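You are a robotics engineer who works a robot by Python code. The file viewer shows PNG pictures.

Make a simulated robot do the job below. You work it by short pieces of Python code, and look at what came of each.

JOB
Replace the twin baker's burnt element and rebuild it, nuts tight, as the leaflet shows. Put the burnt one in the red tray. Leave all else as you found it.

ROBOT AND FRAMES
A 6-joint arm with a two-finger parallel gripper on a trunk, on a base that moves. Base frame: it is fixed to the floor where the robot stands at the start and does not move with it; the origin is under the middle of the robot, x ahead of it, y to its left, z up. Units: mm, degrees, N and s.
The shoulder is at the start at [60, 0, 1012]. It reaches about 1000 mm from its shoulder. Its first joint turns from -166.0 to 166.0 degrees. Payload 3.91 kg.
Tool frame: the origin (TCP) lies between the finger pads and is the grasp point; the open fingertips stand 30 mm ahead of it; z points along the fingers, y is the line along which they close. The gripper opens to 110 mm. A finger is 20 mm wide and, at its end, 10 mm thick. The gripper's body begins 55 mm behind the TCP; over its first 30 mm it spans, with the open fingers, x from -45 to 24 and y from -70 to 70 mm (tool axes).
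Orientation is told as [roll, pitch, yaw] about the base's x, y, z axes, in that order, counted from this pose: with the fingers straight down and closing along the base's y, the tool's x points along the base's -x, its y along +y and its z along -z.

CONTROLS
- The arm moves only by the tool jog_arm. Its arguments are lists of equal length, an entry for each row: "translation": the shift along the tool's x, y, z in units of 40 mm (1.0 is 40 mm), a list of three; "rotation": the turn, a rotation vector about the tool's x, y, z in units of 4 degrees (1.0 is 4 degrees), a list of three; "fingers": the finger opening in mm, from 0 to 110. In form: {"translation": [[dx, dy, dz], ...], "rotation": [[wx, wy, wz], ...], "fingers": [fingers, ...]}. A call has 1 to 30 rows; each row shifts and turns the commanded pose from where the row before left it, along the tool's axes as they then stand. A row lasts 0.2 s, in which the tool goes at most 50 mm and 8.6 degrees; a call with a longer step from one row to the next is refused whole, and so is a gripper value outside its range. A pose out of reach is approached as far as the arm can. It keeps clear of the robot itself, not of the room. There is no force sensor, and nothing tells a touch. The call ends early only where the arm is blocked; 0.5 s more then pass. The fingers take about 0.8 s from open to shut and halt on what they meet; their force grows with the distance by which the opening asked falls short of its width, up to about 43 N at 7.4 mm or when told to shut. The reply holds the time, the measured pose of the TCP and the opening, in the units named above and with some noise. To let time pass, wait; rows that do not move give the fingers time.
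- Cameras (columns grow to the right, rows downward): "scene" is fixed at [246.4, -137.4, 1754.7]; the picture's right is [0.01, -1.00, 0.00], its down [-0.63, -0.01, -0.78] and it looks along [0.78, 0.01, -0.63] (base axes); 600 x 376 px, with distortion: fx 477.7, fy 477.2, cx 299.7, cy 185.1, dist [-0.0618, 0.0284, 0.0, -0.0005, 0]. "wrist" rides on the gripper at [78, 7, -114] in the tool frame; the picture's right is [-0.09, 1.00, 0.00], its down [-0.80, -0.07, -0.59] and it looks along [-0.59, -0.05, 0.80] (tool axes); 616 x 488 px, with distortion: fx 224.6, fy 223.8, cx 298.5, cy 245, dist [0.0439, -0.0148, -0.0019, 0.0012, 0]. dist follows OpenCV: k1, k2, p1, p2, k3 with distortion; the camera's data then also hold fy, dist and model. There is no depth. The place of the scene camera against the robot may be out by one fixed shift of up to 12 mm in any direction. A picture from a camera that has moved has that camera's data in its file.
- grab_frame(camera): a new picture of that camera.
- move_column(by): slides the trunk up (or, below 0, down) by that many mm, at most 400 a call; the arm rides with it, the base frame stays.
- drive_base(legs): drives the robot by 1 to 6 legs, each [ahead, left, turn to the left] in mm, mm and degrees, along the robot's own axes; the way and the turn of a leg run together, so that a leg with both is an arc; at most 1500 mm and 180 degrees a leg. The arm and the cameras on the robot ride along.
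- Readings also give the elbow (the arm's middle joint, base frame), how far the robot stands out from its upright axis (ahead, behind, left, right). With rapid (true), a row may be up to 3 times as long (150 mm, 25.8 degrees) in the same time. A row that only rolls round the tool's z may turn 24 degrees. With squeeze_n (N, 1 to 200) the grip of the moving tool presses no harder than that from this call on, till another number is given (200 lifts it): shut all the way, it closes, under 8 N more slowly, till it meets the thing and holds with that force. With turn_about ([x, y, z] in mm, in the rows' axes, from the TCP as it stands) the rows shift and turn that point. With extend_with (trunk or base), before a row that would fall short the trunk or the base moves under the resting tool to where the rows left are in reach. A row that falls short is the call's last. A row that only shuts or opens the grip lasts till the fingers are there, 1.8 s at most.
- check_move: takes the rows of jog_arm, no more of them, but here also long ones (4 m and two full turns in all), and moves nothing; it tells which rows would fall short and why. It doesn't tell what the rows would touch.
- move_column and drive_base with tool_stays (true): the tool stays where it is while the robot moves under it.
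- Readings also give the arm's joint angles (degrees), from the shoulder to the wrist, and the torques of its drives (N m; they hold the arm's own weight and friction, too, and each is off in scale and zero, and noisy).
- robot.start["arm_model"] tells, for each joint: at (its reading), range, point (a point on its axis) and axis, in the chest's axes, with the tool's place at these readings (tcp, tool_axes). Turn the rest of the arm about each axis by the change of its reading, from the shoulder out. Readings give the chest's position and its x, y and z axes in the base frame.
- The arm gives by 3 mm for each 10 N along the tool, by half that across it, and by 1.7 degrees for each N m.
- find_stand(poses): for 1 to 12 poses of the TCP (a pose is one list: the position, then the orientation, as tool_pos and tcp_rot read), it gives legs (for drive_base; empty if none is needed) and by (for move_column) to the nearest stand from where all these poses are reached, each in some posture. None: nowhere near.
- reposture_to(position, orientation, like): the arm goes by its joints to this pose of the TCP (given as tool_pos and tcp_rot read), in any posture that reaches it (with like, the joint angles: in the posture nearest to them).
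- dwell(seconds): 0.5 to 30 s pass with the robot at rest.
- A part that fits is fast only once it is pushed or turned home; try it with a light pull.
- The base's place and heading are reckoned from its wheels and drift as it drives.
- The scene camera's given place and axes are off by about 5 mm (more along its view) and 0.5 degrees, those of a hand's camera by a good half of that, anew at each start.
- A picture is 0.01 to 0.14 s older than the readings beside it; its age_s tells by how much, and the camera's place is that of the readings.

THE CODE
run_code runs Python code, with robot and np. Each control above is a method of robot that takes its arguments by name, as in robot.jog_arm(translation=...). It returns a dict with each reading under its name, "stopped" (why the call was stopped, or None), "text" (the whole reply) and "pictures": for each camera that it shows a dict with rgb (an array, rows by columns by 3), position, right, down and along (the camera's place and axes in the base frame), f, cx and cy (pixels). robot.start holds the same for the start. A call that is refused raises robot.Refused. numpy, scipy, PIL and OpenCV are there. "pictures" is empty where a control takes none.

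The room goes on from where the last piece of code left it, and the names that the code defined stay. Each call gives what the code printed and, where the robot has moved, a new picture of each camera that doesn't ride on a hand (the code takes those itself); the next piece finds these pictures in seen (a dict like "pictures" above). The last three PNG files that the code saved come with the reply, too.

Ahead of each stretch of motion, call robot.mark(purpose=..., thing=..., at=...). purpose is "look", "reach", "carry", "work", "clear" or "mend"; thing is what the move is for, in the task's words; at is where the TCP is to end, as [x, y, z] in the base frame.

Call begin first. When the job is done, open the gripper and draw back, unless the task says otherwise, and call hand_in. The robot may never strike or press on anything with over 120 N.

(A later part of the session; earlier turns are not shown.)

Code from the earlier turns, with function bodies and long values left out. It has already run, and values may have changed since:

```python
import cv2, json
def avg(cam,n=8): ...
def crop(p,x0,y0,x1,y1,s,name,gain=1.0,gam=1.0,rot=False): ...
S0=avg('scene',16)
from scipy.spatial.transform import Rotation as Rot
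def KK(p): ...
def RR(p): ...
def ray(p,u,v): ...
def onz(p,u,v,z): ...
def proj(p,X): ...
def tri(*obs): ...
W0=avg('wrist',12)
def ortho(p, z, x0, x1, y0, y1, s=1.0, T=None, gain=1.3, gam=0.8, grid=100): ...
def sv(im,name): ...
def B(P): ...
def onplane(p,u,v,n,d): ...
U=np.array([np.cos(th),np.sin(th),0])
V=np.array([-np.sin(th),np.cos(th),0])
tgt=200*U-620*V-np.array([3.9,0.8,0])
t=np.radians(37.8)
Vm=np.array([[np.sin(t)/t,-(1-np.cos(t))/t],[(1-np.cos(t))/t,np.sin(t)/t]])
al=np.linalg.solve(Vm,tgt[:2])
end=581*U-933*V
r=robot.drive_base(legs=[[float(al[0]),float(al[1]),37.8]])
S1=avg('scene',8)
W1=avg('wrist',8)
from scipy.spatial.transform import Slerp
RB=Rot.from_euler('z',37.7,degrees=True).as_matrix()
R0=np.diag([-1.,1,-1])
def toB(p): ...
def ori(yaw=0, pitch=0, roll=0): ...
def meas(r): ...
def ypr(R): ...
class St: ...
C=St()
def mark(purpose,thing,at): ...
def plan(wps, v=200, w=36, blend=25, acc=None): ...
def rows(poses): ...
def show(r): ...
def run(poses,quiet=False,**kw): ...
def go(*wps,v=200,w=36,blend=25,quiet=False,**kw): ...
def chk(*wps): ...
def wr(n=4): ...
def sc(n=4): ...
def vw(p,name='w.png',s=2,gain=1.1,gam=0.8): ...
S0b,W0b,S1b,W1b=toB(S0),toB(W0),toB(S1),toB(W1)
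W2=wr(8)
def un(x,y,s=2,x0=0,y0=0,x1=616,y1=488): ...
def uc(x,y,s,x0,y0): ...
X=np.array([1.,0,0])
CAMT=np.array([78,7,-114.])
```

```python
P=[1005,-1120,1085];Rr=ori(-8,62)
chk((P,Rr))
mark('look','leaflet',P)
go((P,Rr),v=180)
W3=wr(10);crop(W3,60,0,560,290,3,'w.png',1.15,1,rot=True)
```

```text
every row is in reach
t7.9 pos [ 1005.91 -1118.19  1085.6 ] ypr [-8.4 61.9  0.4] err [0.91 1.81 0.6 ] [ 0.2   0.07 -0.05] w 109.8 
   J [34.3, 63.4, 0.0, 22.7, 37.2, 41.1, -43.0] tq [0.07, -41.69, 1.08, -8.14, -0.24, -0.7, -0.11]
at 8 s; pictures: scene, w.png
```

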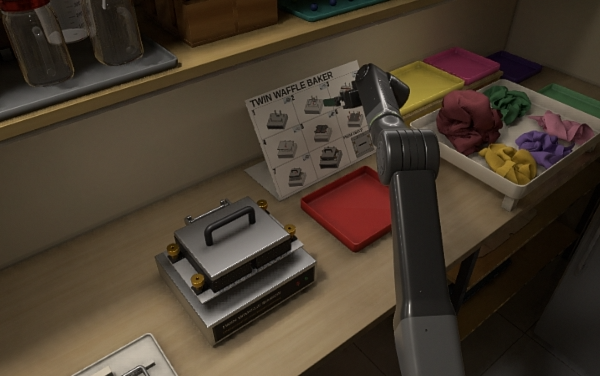

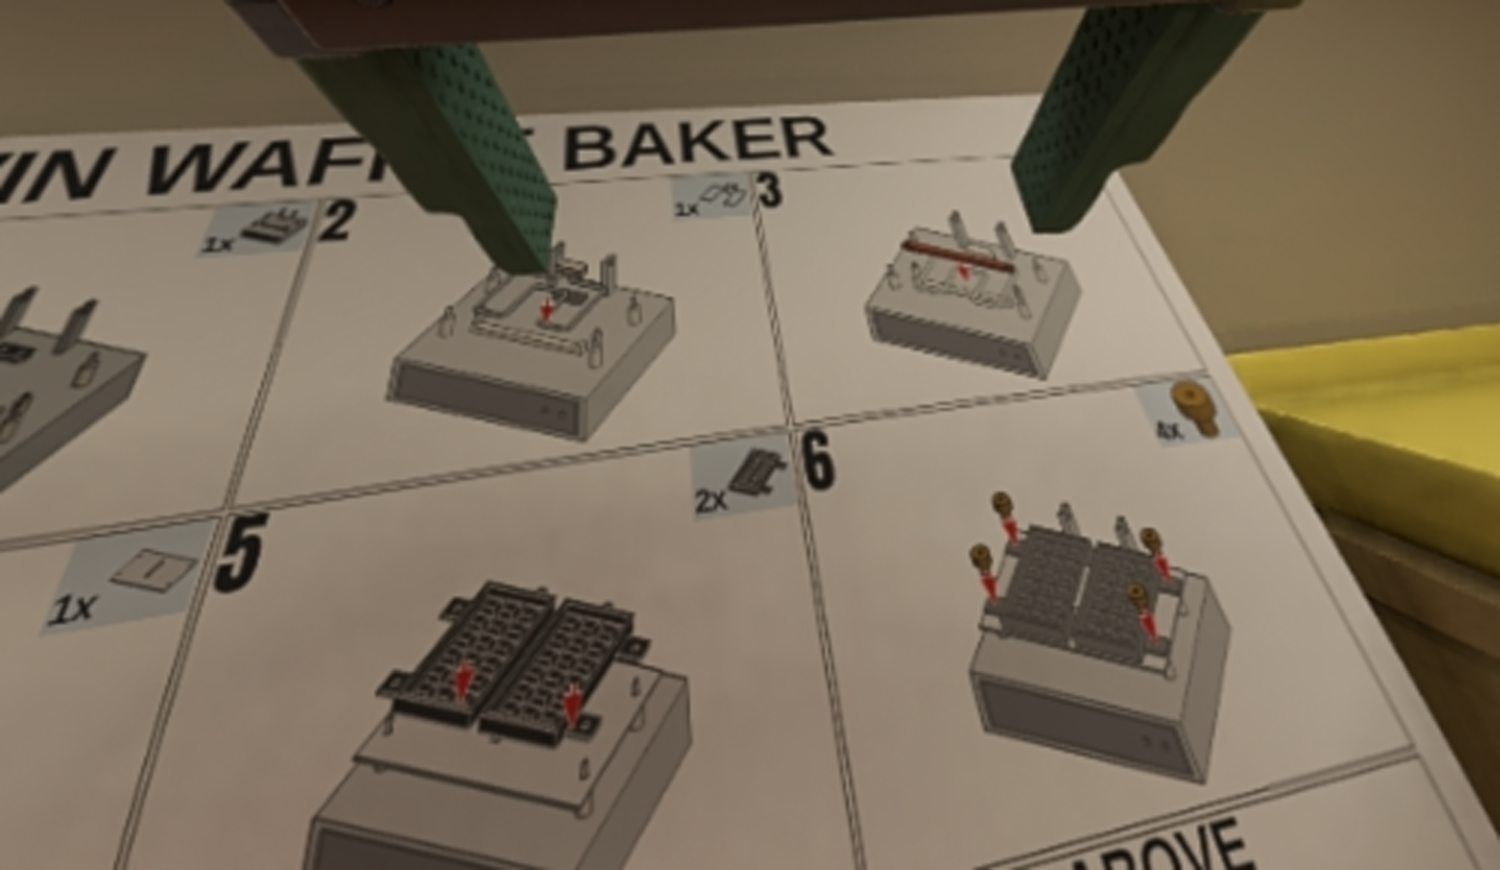

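```python
crop(W3,180,130,440,240,6,'a.png',1.5,1.1,rot=True)
crop(W3,130,0,470,140,5,'b.png',1.6,1.1,rot=True)
crop(W1b,410,160,616,360,6,'c.png',1.3,0.7,rot=True)
```

```text
at 8 s; pictures: a.png, b.png, c.png
```

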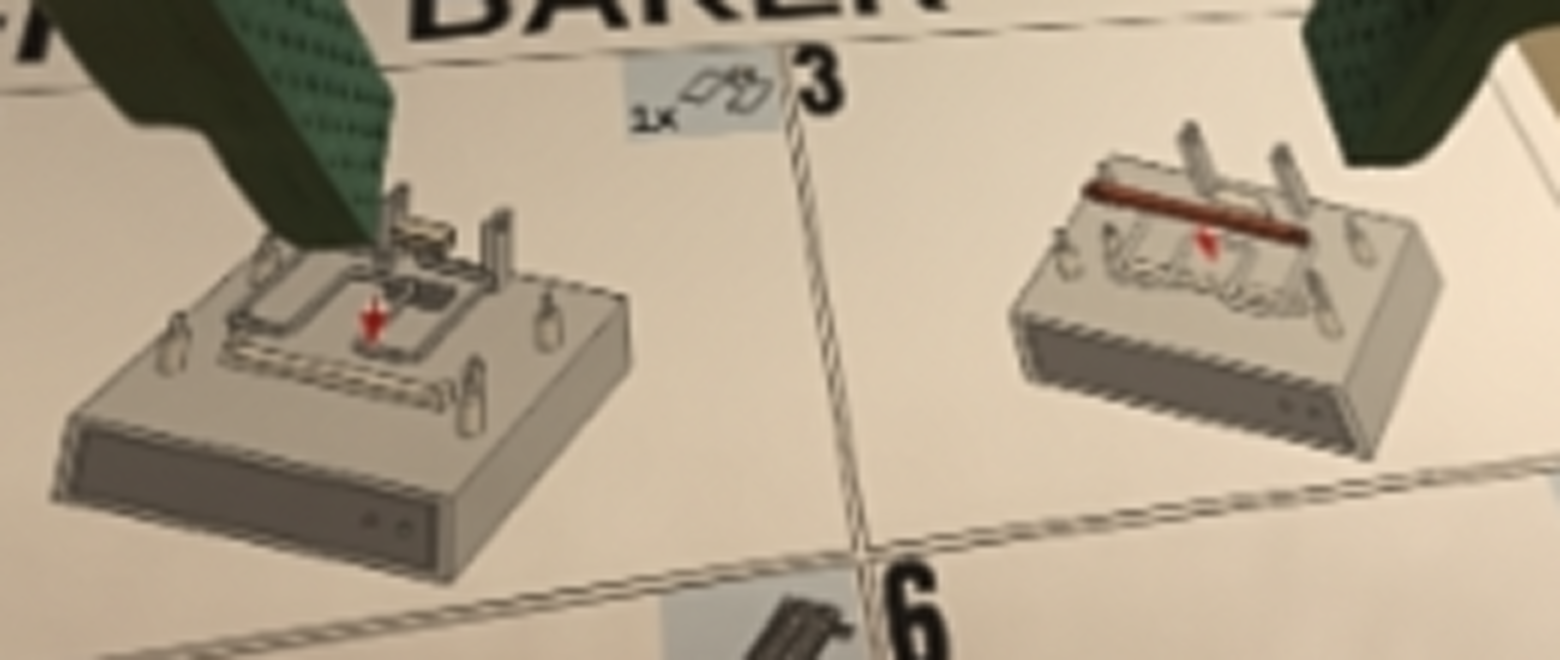

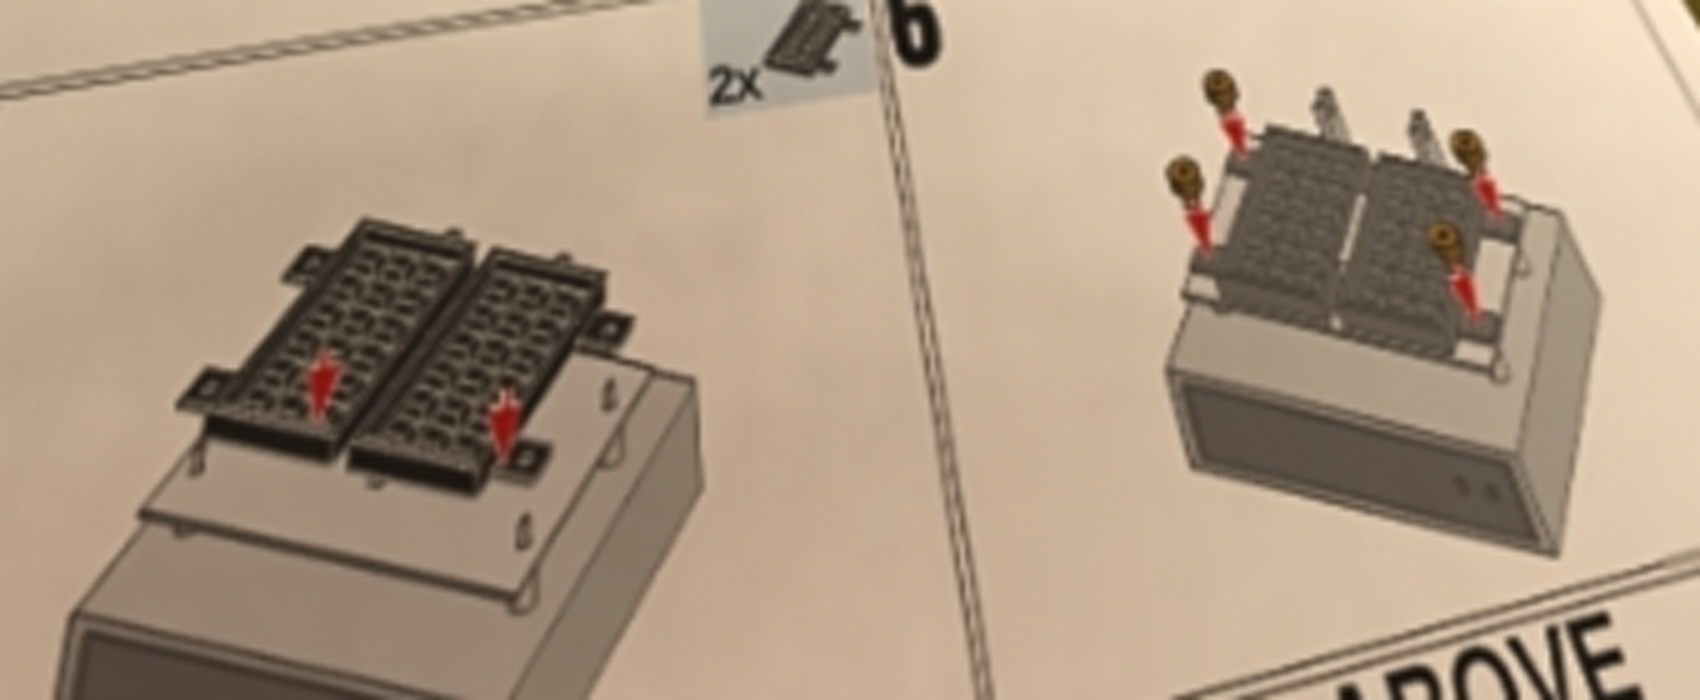

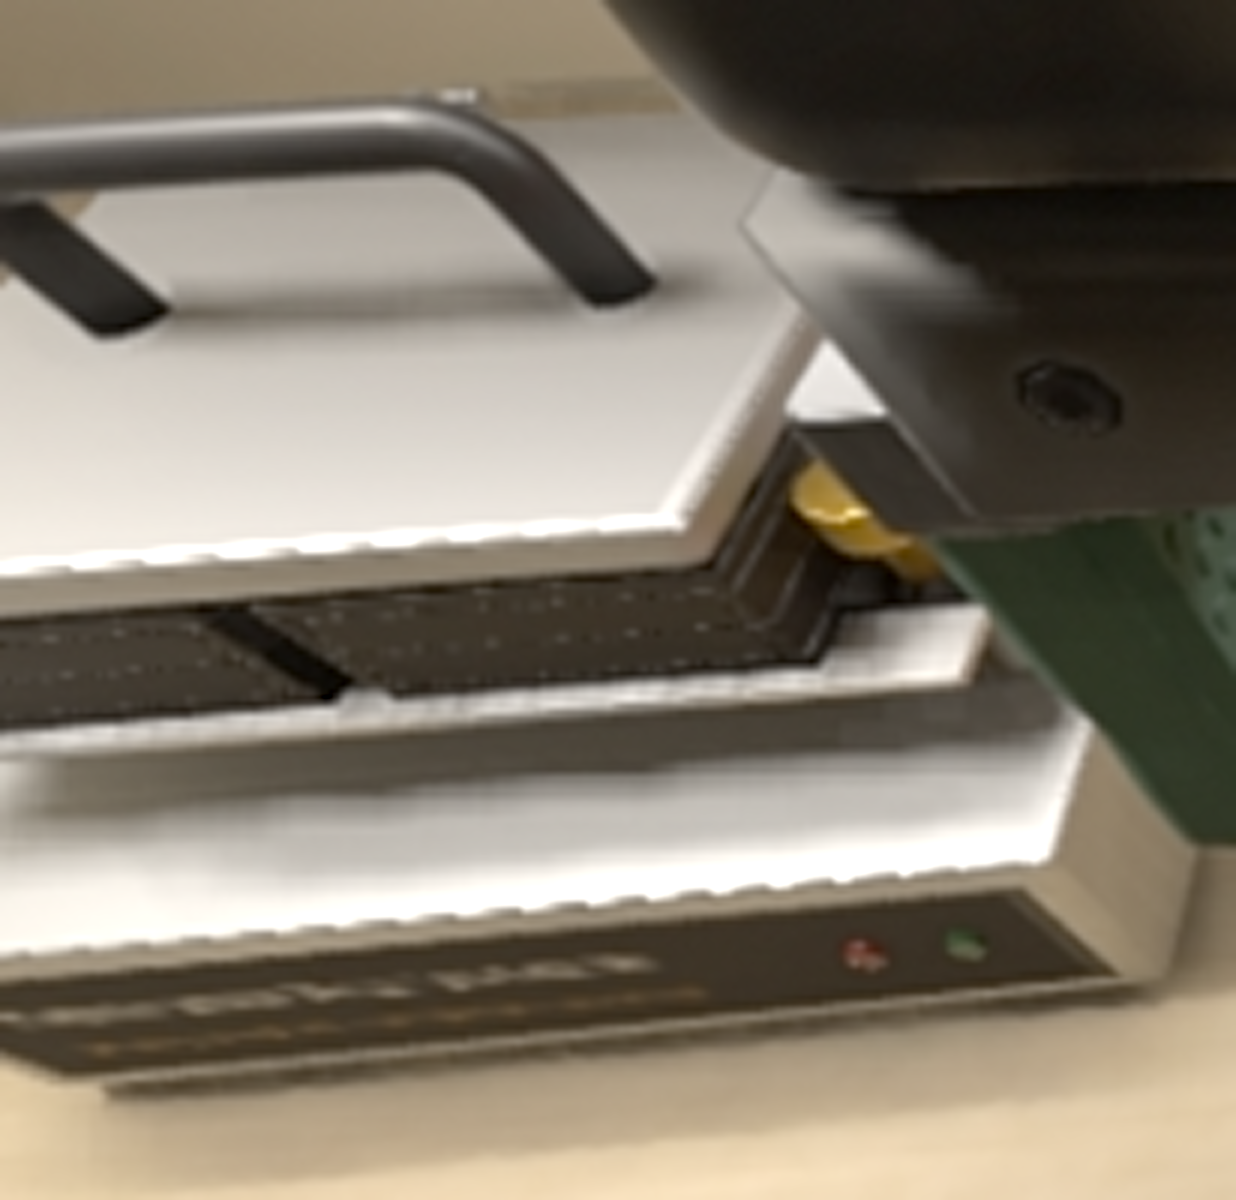

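```python
sB=lambda x,y:(S0b,*uc(x,y,7,145,185))
w1=lambda x,y:(W1b,*un(x,y,6,410,160,616,360))
for nm,a,b in [('lidFR',(1008,350),(672,518)),('handleR foot',(750,258),(615,290)),('handleL foot',(450,410),(122,315)),('sheetFR',(1112,415),(968,672)),('baseFR top',(1195,535),(1045,855)),('red',(1070,690),(865,955)),('green',(1130,652),(965,943)),('handle R top',(735,165),(440,135))]:
    print(nm,*tri(sB(*a),w1(*b)))
for z in (1000,):
  for nm,a in dict(lidFL=(468,640),lidBL=(208,335),lidBR=(718,82),lidFR=(1008,350),hingeL=(320,262),hingeR=(565,135)).items(): print(nm,onz(*sB(*a),z))
for z in (985,):
  for nm,a in dict(FL=(367,655),BL=(196,440),BR=(820,125),FR=(1012,302)).items(): print(nm,onz(*sB(*a),z))
```

```text
lidFR [ 730.7  -694.63 1004.45] [3.55 3.55]
handleR foot [ 811.73 -650.45 1007.65] [2.74 2.74]
handleL foot [ 810.14 -538.82 1008.6 ] [3.65 3.65]
sheetFR [ 723.74 -731.75  955.06] [1.82 1.82]
baseFR top [ 690.71 -741.31  918.97] [1.79 1.79]
red [ 682.99 -683.37  888.9 ] [1.8 1.8]
green [ 683.5  -708.67  889.48] [1.82 1.82]
handle R top [ 809.26 -646.8  1051.84] [2.59 2.59]
lidFL [ 727.83 -499.57 1000.  ]
lidBL [ 889.43 -494.25 1000.  ]
lidBR [ 897.35 -692.23 1000.  ]
lidFR [ 729.8  -695.47 1000.  ]
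hingeL [ 898.53 -538.84 1000.  ]
hingeR [ 905.1  -635.34 1000.  ]
FL [ 752.96 -477.51  985.  ]
BL [ 863.85 -475.09  985.  ]
BR [ 871.67 -716.94  985.  ]
FR [ 759.37 -718.32  985.  ]
at 8 s; pictures: none, as the robot has not moved
```

```python
def overlay(p,x0,y0,x1,y1,s,name,lines=(),pts=(),gain=1.3,gam=0.7,rot=False):
    im=cv2.resize(p['rgb'][y0:y1,x0:x1].astype(np.float32),None,fx=s,fy=s,interpolation=cv2.INTER_CUBIC)
    im=(np.clip(im*gain/255,0,1)**gam*255).astype(np.uint8).copy()
    f=lambda X:((proj(p,X)-[x0,y0]+0.5)*s-0.5)
    for L in lines:
        cv2.polylines(im,[np.round(f(L)*16).astype(np.int32)],False,(0,255,255),1,cv2.LINE_AA,4)
    for X in pts:
        q=f(X)[0];cv2.drawMarker(im,(int(round(q[0])),int(round(q[1]))),(255,0,255),cv2.MARKER_CROSS,12,1)
    if rot: im=im[::-1,::-1]
    sv(im,name)
def circ(c,r,n=(0,0,1)):
    n=np.array(n,float);n/=np.linalg.norm(n);a=np.cross(n,[1,0.01,0.3]);a/=np.linalg.norm(a);b=np.cross(n,a)
    t=np.linspace(0,2*np.pi,49);return np.array(c)+r*(np.outer(np.cos(t),a)+np.outer(np.sin(t),b))
wc=np.array([574.5,-950,1116.3+205]);ax=np.array([np.sin(np.radians(36.3)),np.cos(np.radians(36.3)),0])
overlay(S1b,360,50,560,230,6,'a.png',[circ(wc+ax*50,50,ax),circ(wc-ax*50,50,ax),np.array([wc+[0,0,60],wc-[0,0,235]])],[wc,wc-[0,0,205]])
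print(robot.start['arm_model']['point'])
for z in (1370,1377,1385): print(onz(S0b,0,141,z),onz(S0b,400,17,z))
crop(S0,0,0,600,160,3,'b.png',1.5,0.7)
```

```text
[[59.6, 0.7, -179.9], [59.5, 0.8, 0.1], [94.5, -24.5, 121.7], [138.1, -55.8, 422.1], [223.0, -117.3, 352.9], [380.2, -311.4, 310.7], [380.2, -311.4, 240.7]]
[ 839.64 -254.55 1370.  ] [  842.69 -1101.53  1370.  ]
[ 826.38 -254.64 1377.  ] [  829.37 -1086.21  1377.  ]
[ 811.22 -254.74 1385.  ] [  814.16 -1068.7   1385.  ]
at 8 s; pictures: a.png, b.png
```

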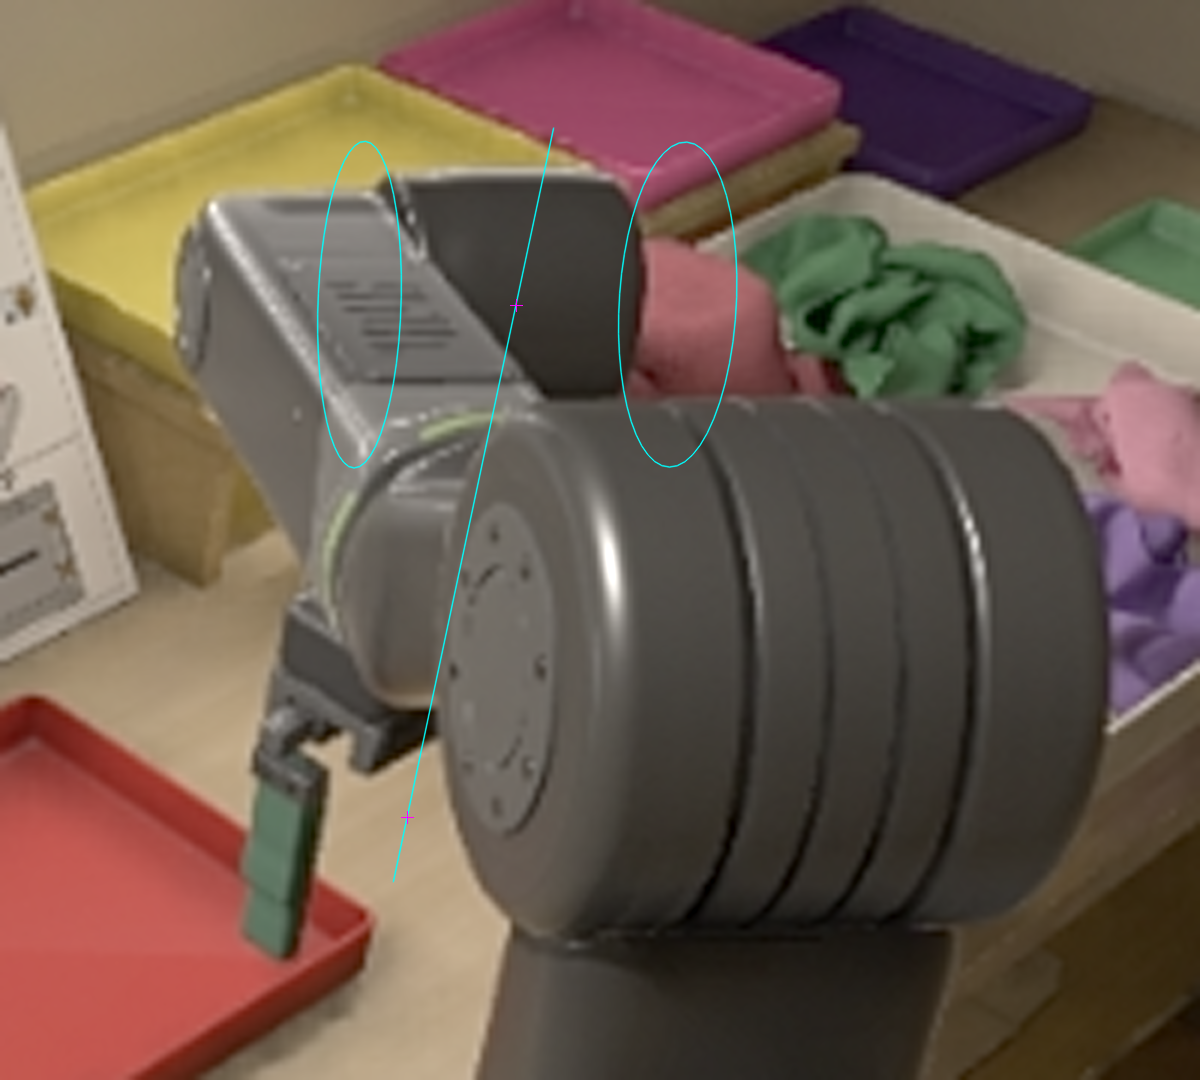

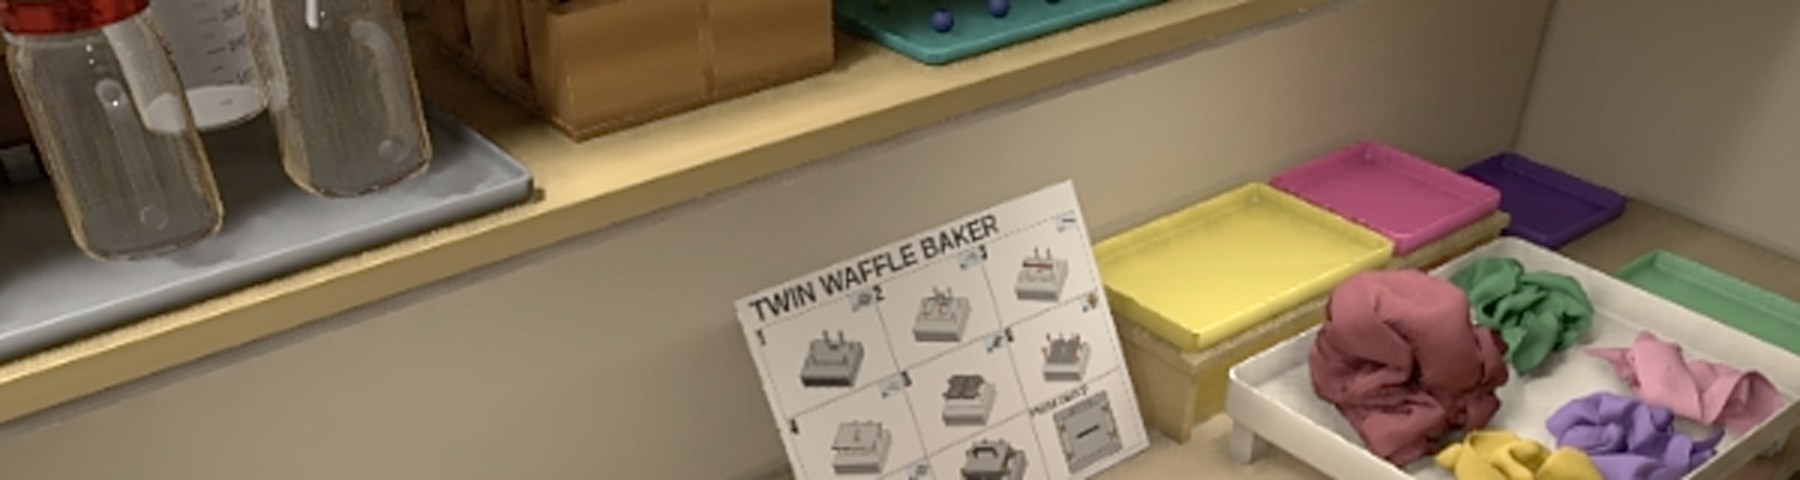

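```python
mark('reach','lid handle',[810,-595,1045])
go(([850,-950,1105],ori(0,38),110),([750,-640,1108],ori(10,10),110),v=230,blend=80)
W4=wr(8);crop(W4,0,0,616,340,2.6,'w.png',1.1,0.75,rot=True)
```

```text
t11.6 pos [ 750.76 -637.38 1108.8 ] ypr [ 9.8 10.  -0.1] err [0.76 2.62 0.8 ] [-0.1  -0.02 -0.22] w 109.8 
   J [-7.5, 21.4, 0.0, 79.7, 0.4, 68.9, -2.9] tq [-0.15, -19.88, 0.72, -7.02, -0.88, -0.26, -0.09]
at 12 s; pictures: scene, w.png
```

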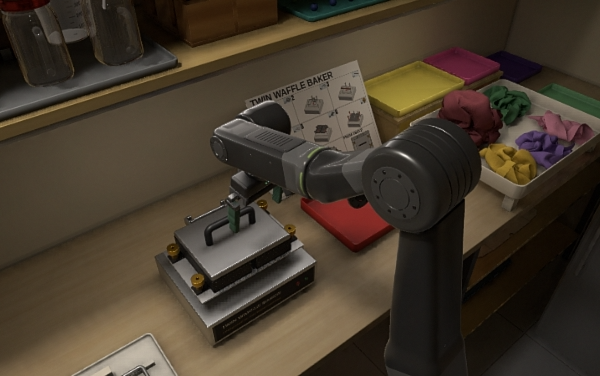

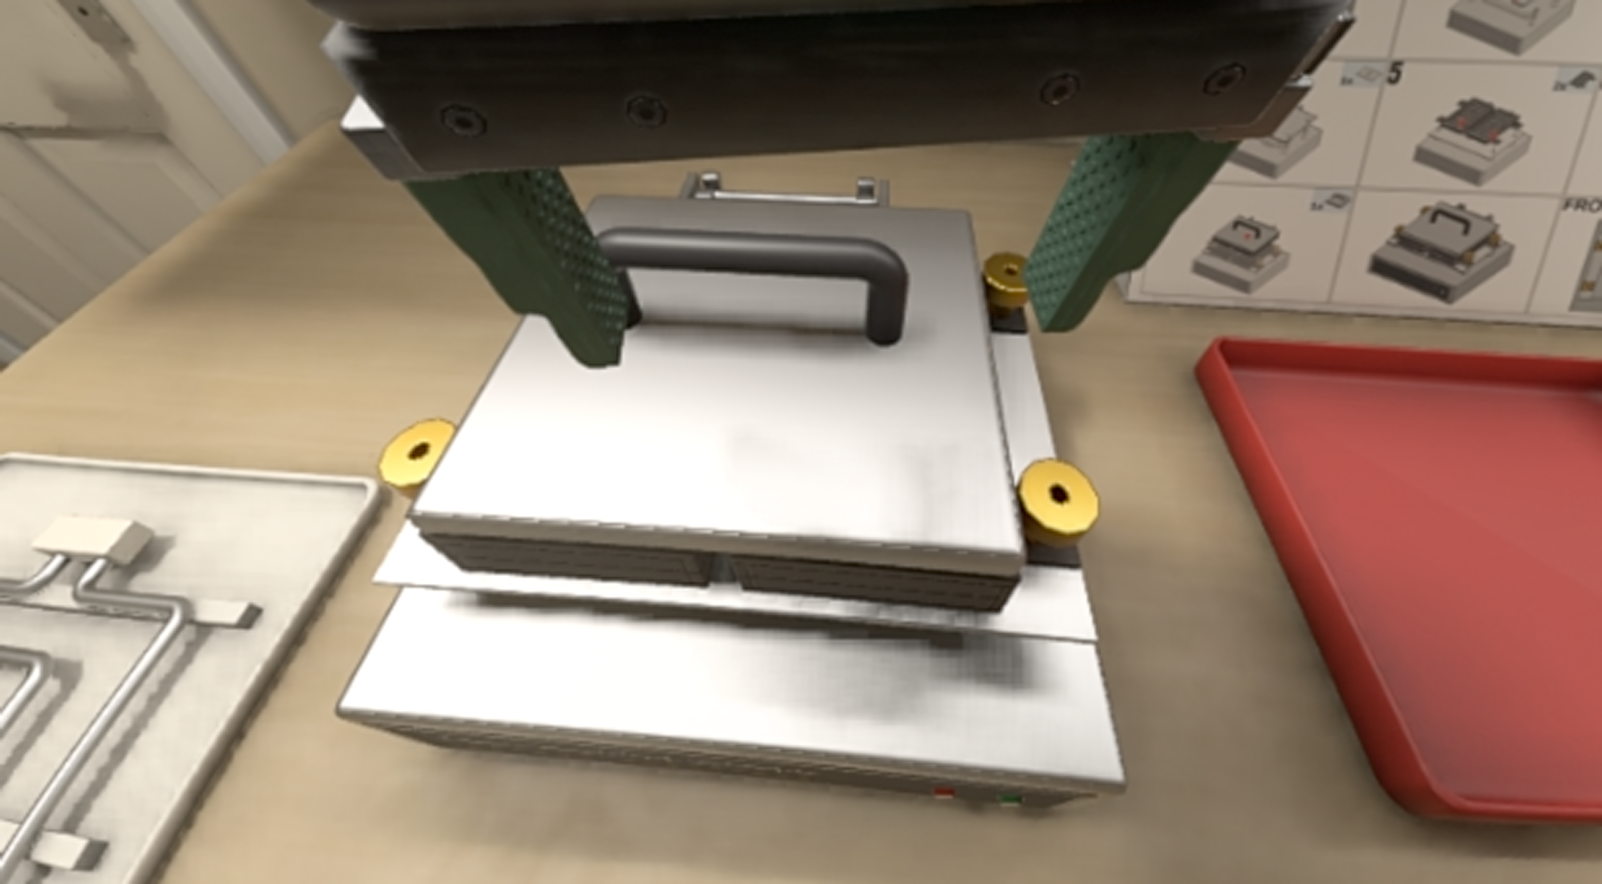

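```python
w4=lambda x,y:(W4,*un(x,y,2.6,0,0,616,340))
print('lidFR',*tri(sB(1008,350),w1(672,518),w4(1021,553)))
print('lidFR wrist only',*tri(w1(672,518),w4(1021,553)))
print('sheetFR wrist only',*tri(w1(968,672),w4(1096,639)))
print('footR',*tri(w1(615,290),w4(885,336)))
for nm,a,b in [('lidFL',(468,640),(415,514)),('lidBL',(208,335),(596,197)),('lidBR',(718,82),(968,211)),('nutFL',(367,655),(420,451)),('nutFR',(1012,302),(1059,494)),('nutBR',(820,125),(1010,271)),('sheetFL',(402,828),(374,580)),('sheetFR',(1112,415),(1096,639)),('baseFL',(440,995),(340,711)),('baseFR',(1195,535),(1122,781))]:
    print(nm,*tri(sB(*a),w4(*b)))
print('tray corner',*tri((S0b,60+708/8-.44,316+138/8-.44),w4(378,481)))
a=ortho(W4,848,450,1250,-1200,200,1.0,gain=1.0); sv(a,'a.png')
a=ortho(W1b,848,450,1250,-1400,0,1.0,gain=1.2); sv(a,'b.png')
p,R=meas(C.last);print(R.T@(W4['position']-p),R.T@RR(W4)*100)
crop(W4,250,240,380,290,10,'c.png',1.0,0.8,rot=True)
```

```text
lidFR [ 728.55 -697.51 1006.36] [5.2  3.61 4.1 ]
lidFR wrist only [ 726.67 -700.66 1011.83] [1.08 1.08]
sheetFR wrist only [ 719.19 -735.78  961.53] [1.36 1.36]
footR [ 805.2  -657.81 1014.49] [0.88 0.88]
lidFL [ 726.04 -498.61 1002.8 ] [0.41 0.41]
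lidBL [ 895.83 -495.73 1000.01] [4.49 4.49]
lidBR [ 923.09 -706.33  980.09] [3.65 3.65]
nutFL [ 753.04 -476.43  987.98] [2.05 2.05]
nutFR [ 761.37 -723.69  980.62] [3.23 3.23]
nutBR [ 898.4  -732.55  959.51] [1.09 1.09]
sheetFL [ 716.83 -463.33  953.54] [2.03 2.03]
sheetFR [ 720.81 -734.35  954.85] [3.18 3.18]
baseFL [ 682.28 -452.96  917.67] [0.81 0.81]
baseFR [ 687.11 -744.13  920.12] [3.78 3.78]
tray corner [ 794.91 -355.51  850.24] [3.04 3.04]
[  78.4     6.45 -115.38] [[ -8.82 -80.17 -59.12]
 [ 99.61  -7.11  -5.22]
 [ -0.02 -59.35  80.48]]
at 12 s; pictures: a.png, b.png, c.png
```

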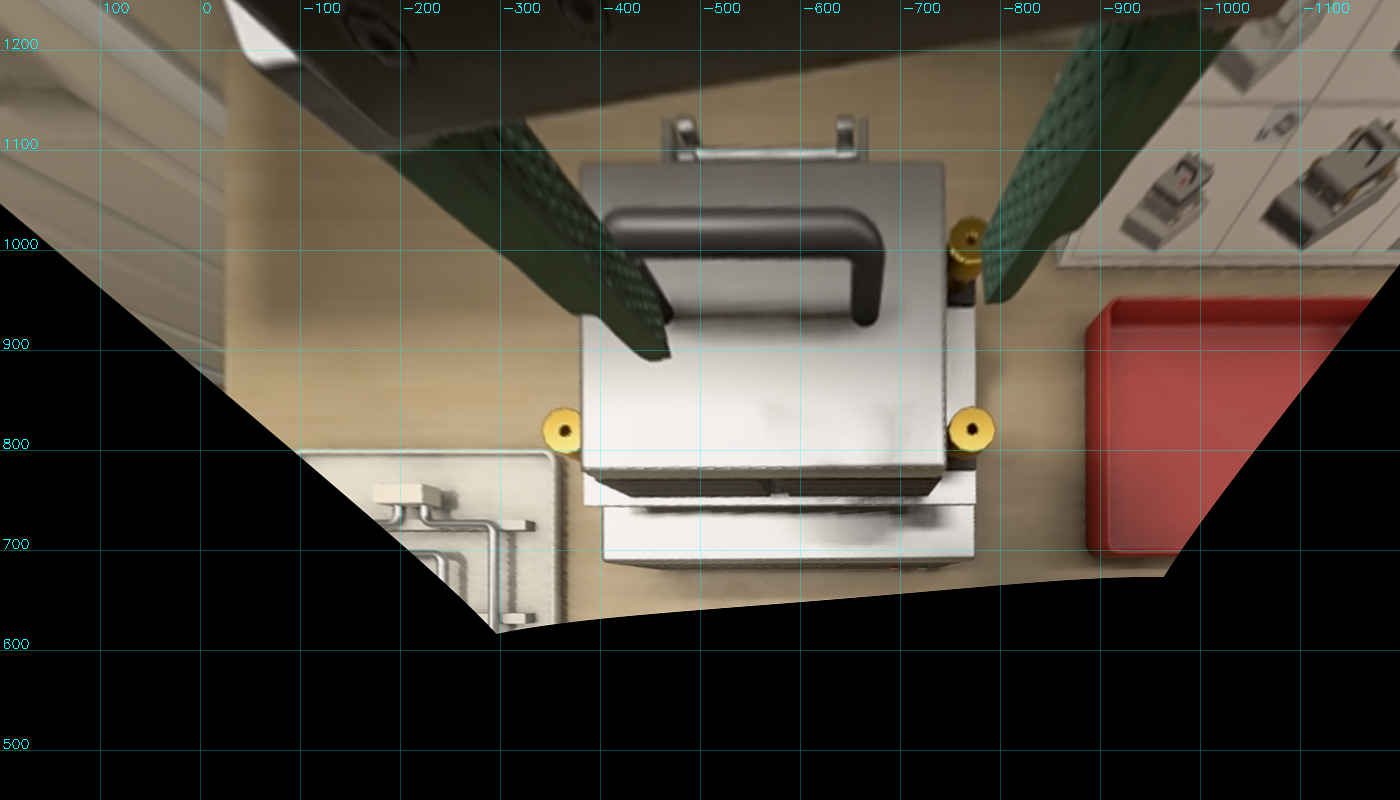

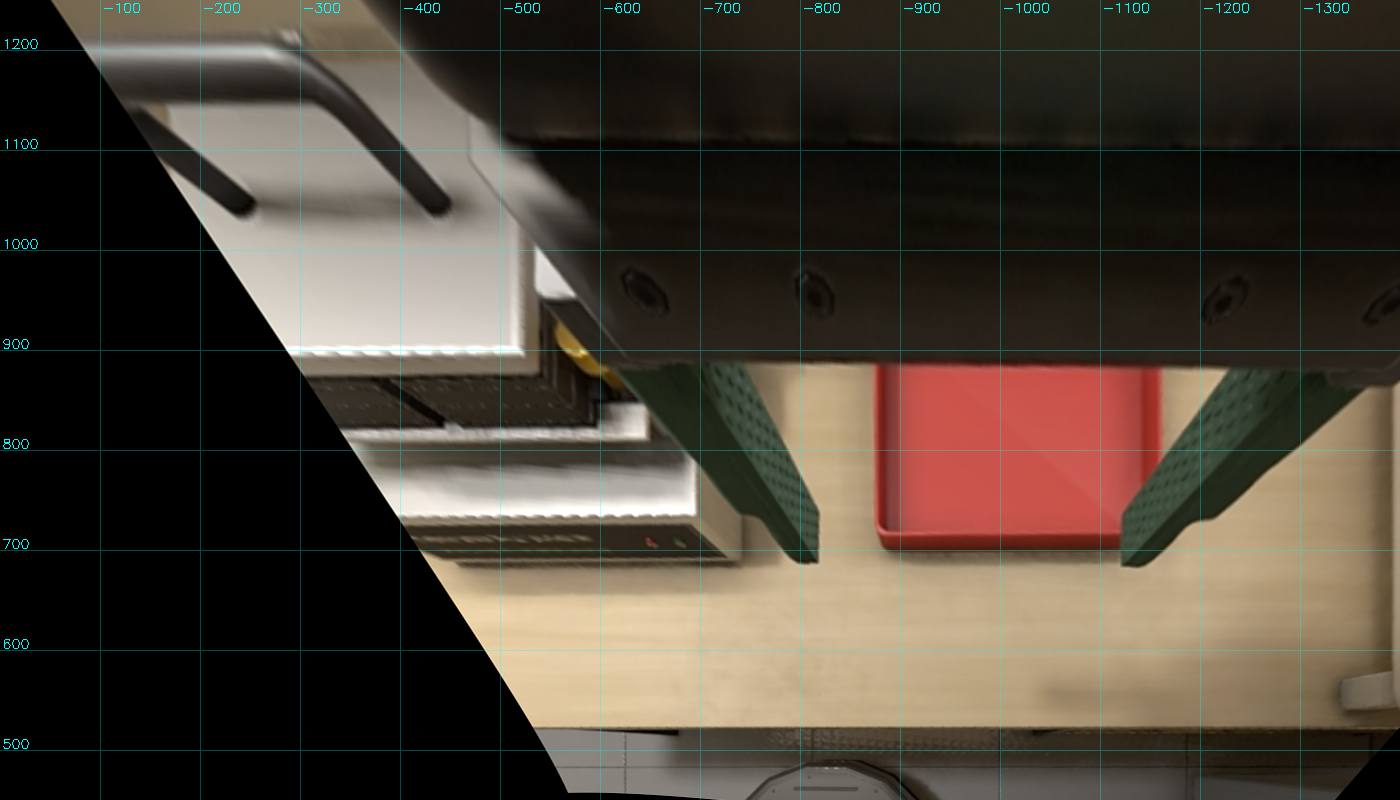

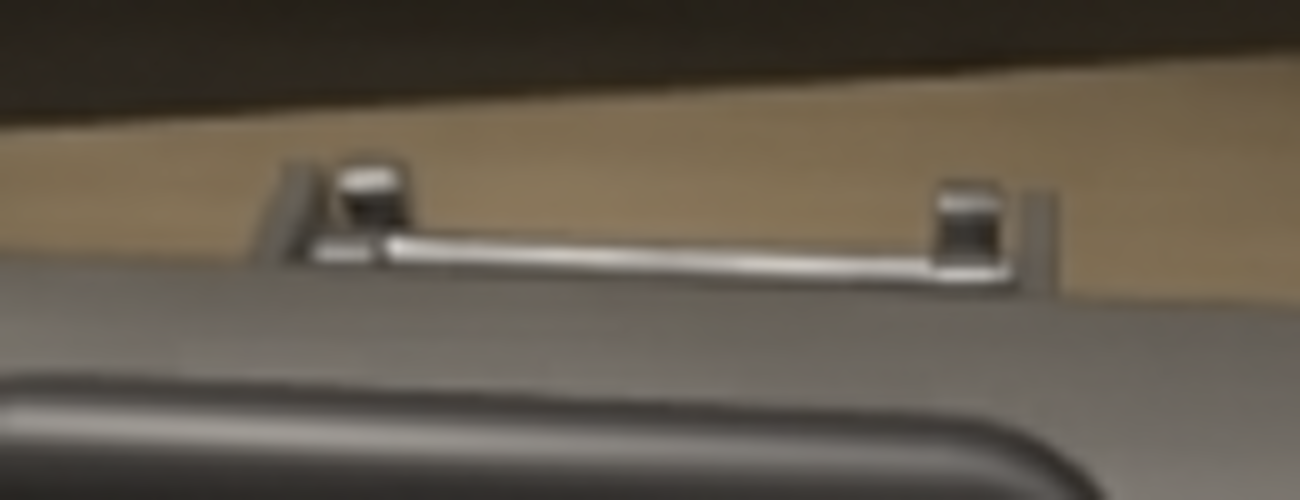

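```python
PICS={}
LOG=[]
def snap(name,n=6):
    p=wr(n);p['cmd']=(C.p.copy(),C.R.copy());p['meas']=meas(C.last);PICS[name]=p;return p
W4['cmd']=(C.p.copy(),C.R.copy());W4['meas']=meas(C.last);PICS['W4']=W4
_show=show
def show(r):
    LOG.append((r['clock'],C.p.copy(),C.R.copy(),*meas(r),r['width'],r['joint angles'],r['joint torques']));_show(r)
go(([806,-601,1100],ori(90,0),56),v=200,w=40)
W5=snap('W5');crop(W5,0,0,616,340,2.6,'w.png',1.0,0.75,rot=True)
```

```text
t14.2 pos [ 807.79 -600.07 1100.  ] ypr [89.9  0.1  0. ] err [1.79 0.93 0.  ] [ 0.1 -0.  -0.1] w 55.8 
   J [-10.8, 33.3, 0.0, 63.5, 0.0, 83.1, -79.4] tq [-0.67, -28.08, 0.91, -6.28, -1.04, -0.14, -0.09]
at 14 s; pictures: scene, w.png
```

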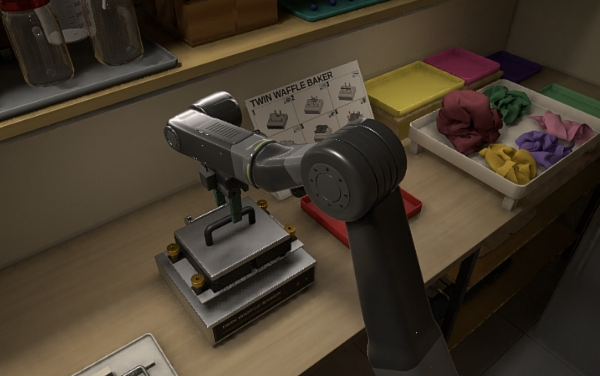

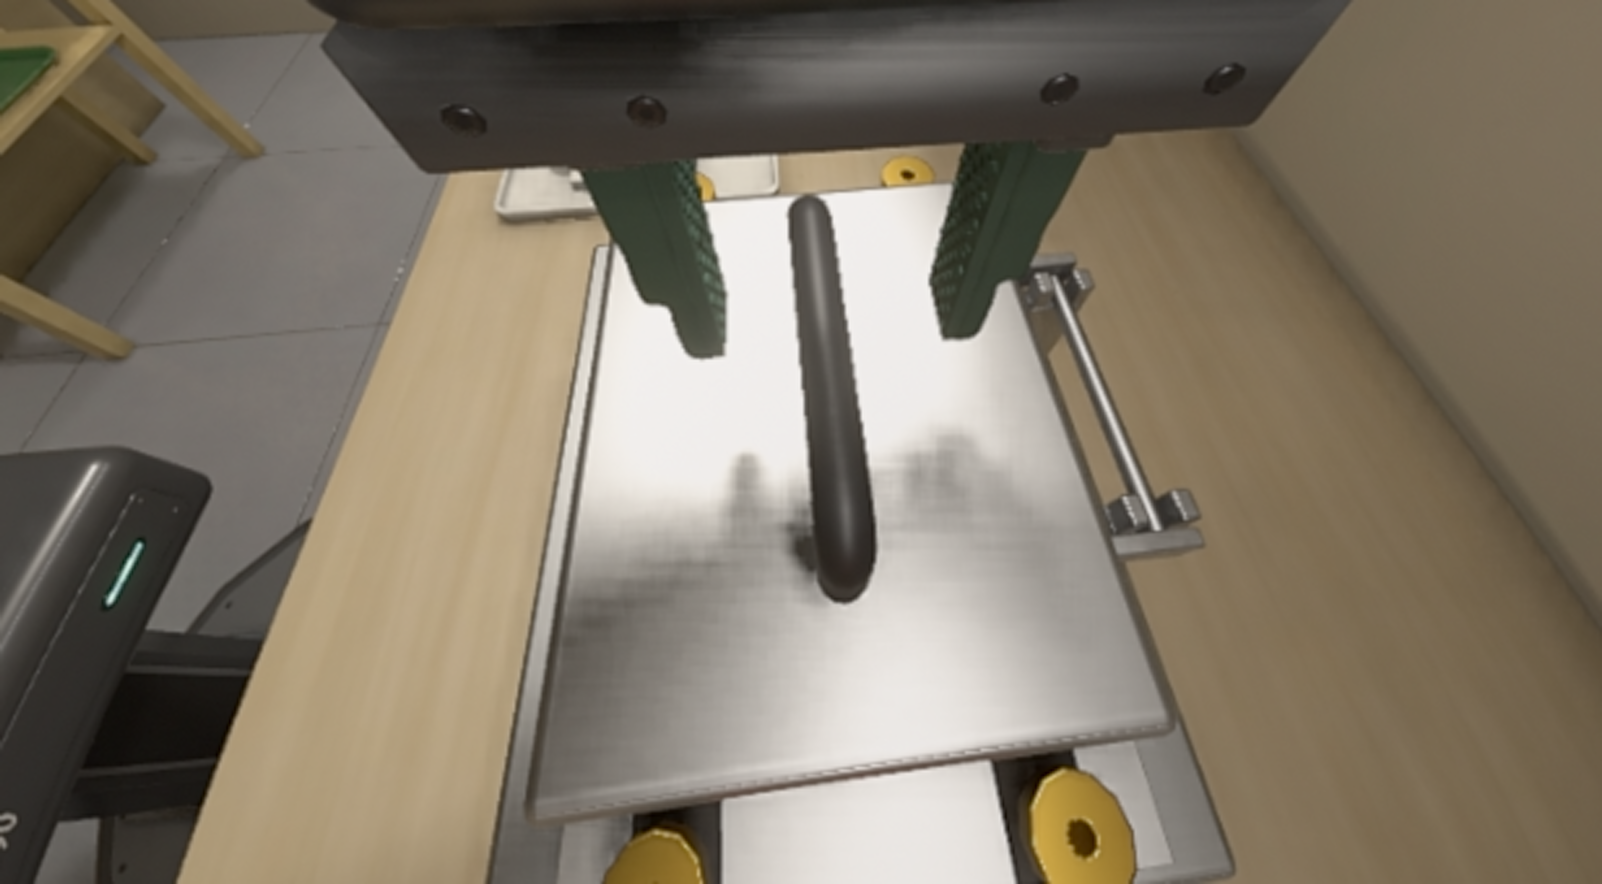

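```python
from scipy.optimize import least_squares
p0,R0_=meas(robot.start)
HE_R0=R0_.T@RR(W0b); HE_t0=np.array([78.3,6.7,-114.2])
hs=[]
for k in PICS:
    p,R=PICS[k]['meas'];hs.append(R.T@(PICS[k]['position']-p));print(k,hs[-1],np.degrees(Rot.from_matrix(HE_R0.T@R.T@RR(PICS[k])).as_rotvec()))
print(R0_.T@(W0b['position']-p0))
crop(W5,130,0,430,300,4,'a.png',1.0,0.8,rot=True)
crop(W4,170,30,490,290,4,'b.png',1.0,0.8,rot=True)
for l in LOG: print(l[3]-l[1])
```

```text
W4 [  78.4     6.45 -115.38] [ 0.04  0.   -0.07]
W5 [  78.      6.96 -114.64] [ 0.11 -0.1   0.02]
[  76.5    6.7 -112.7]
[1.79 0.93 0.  ]
at 14 s; pictures: a.png, b.png
```

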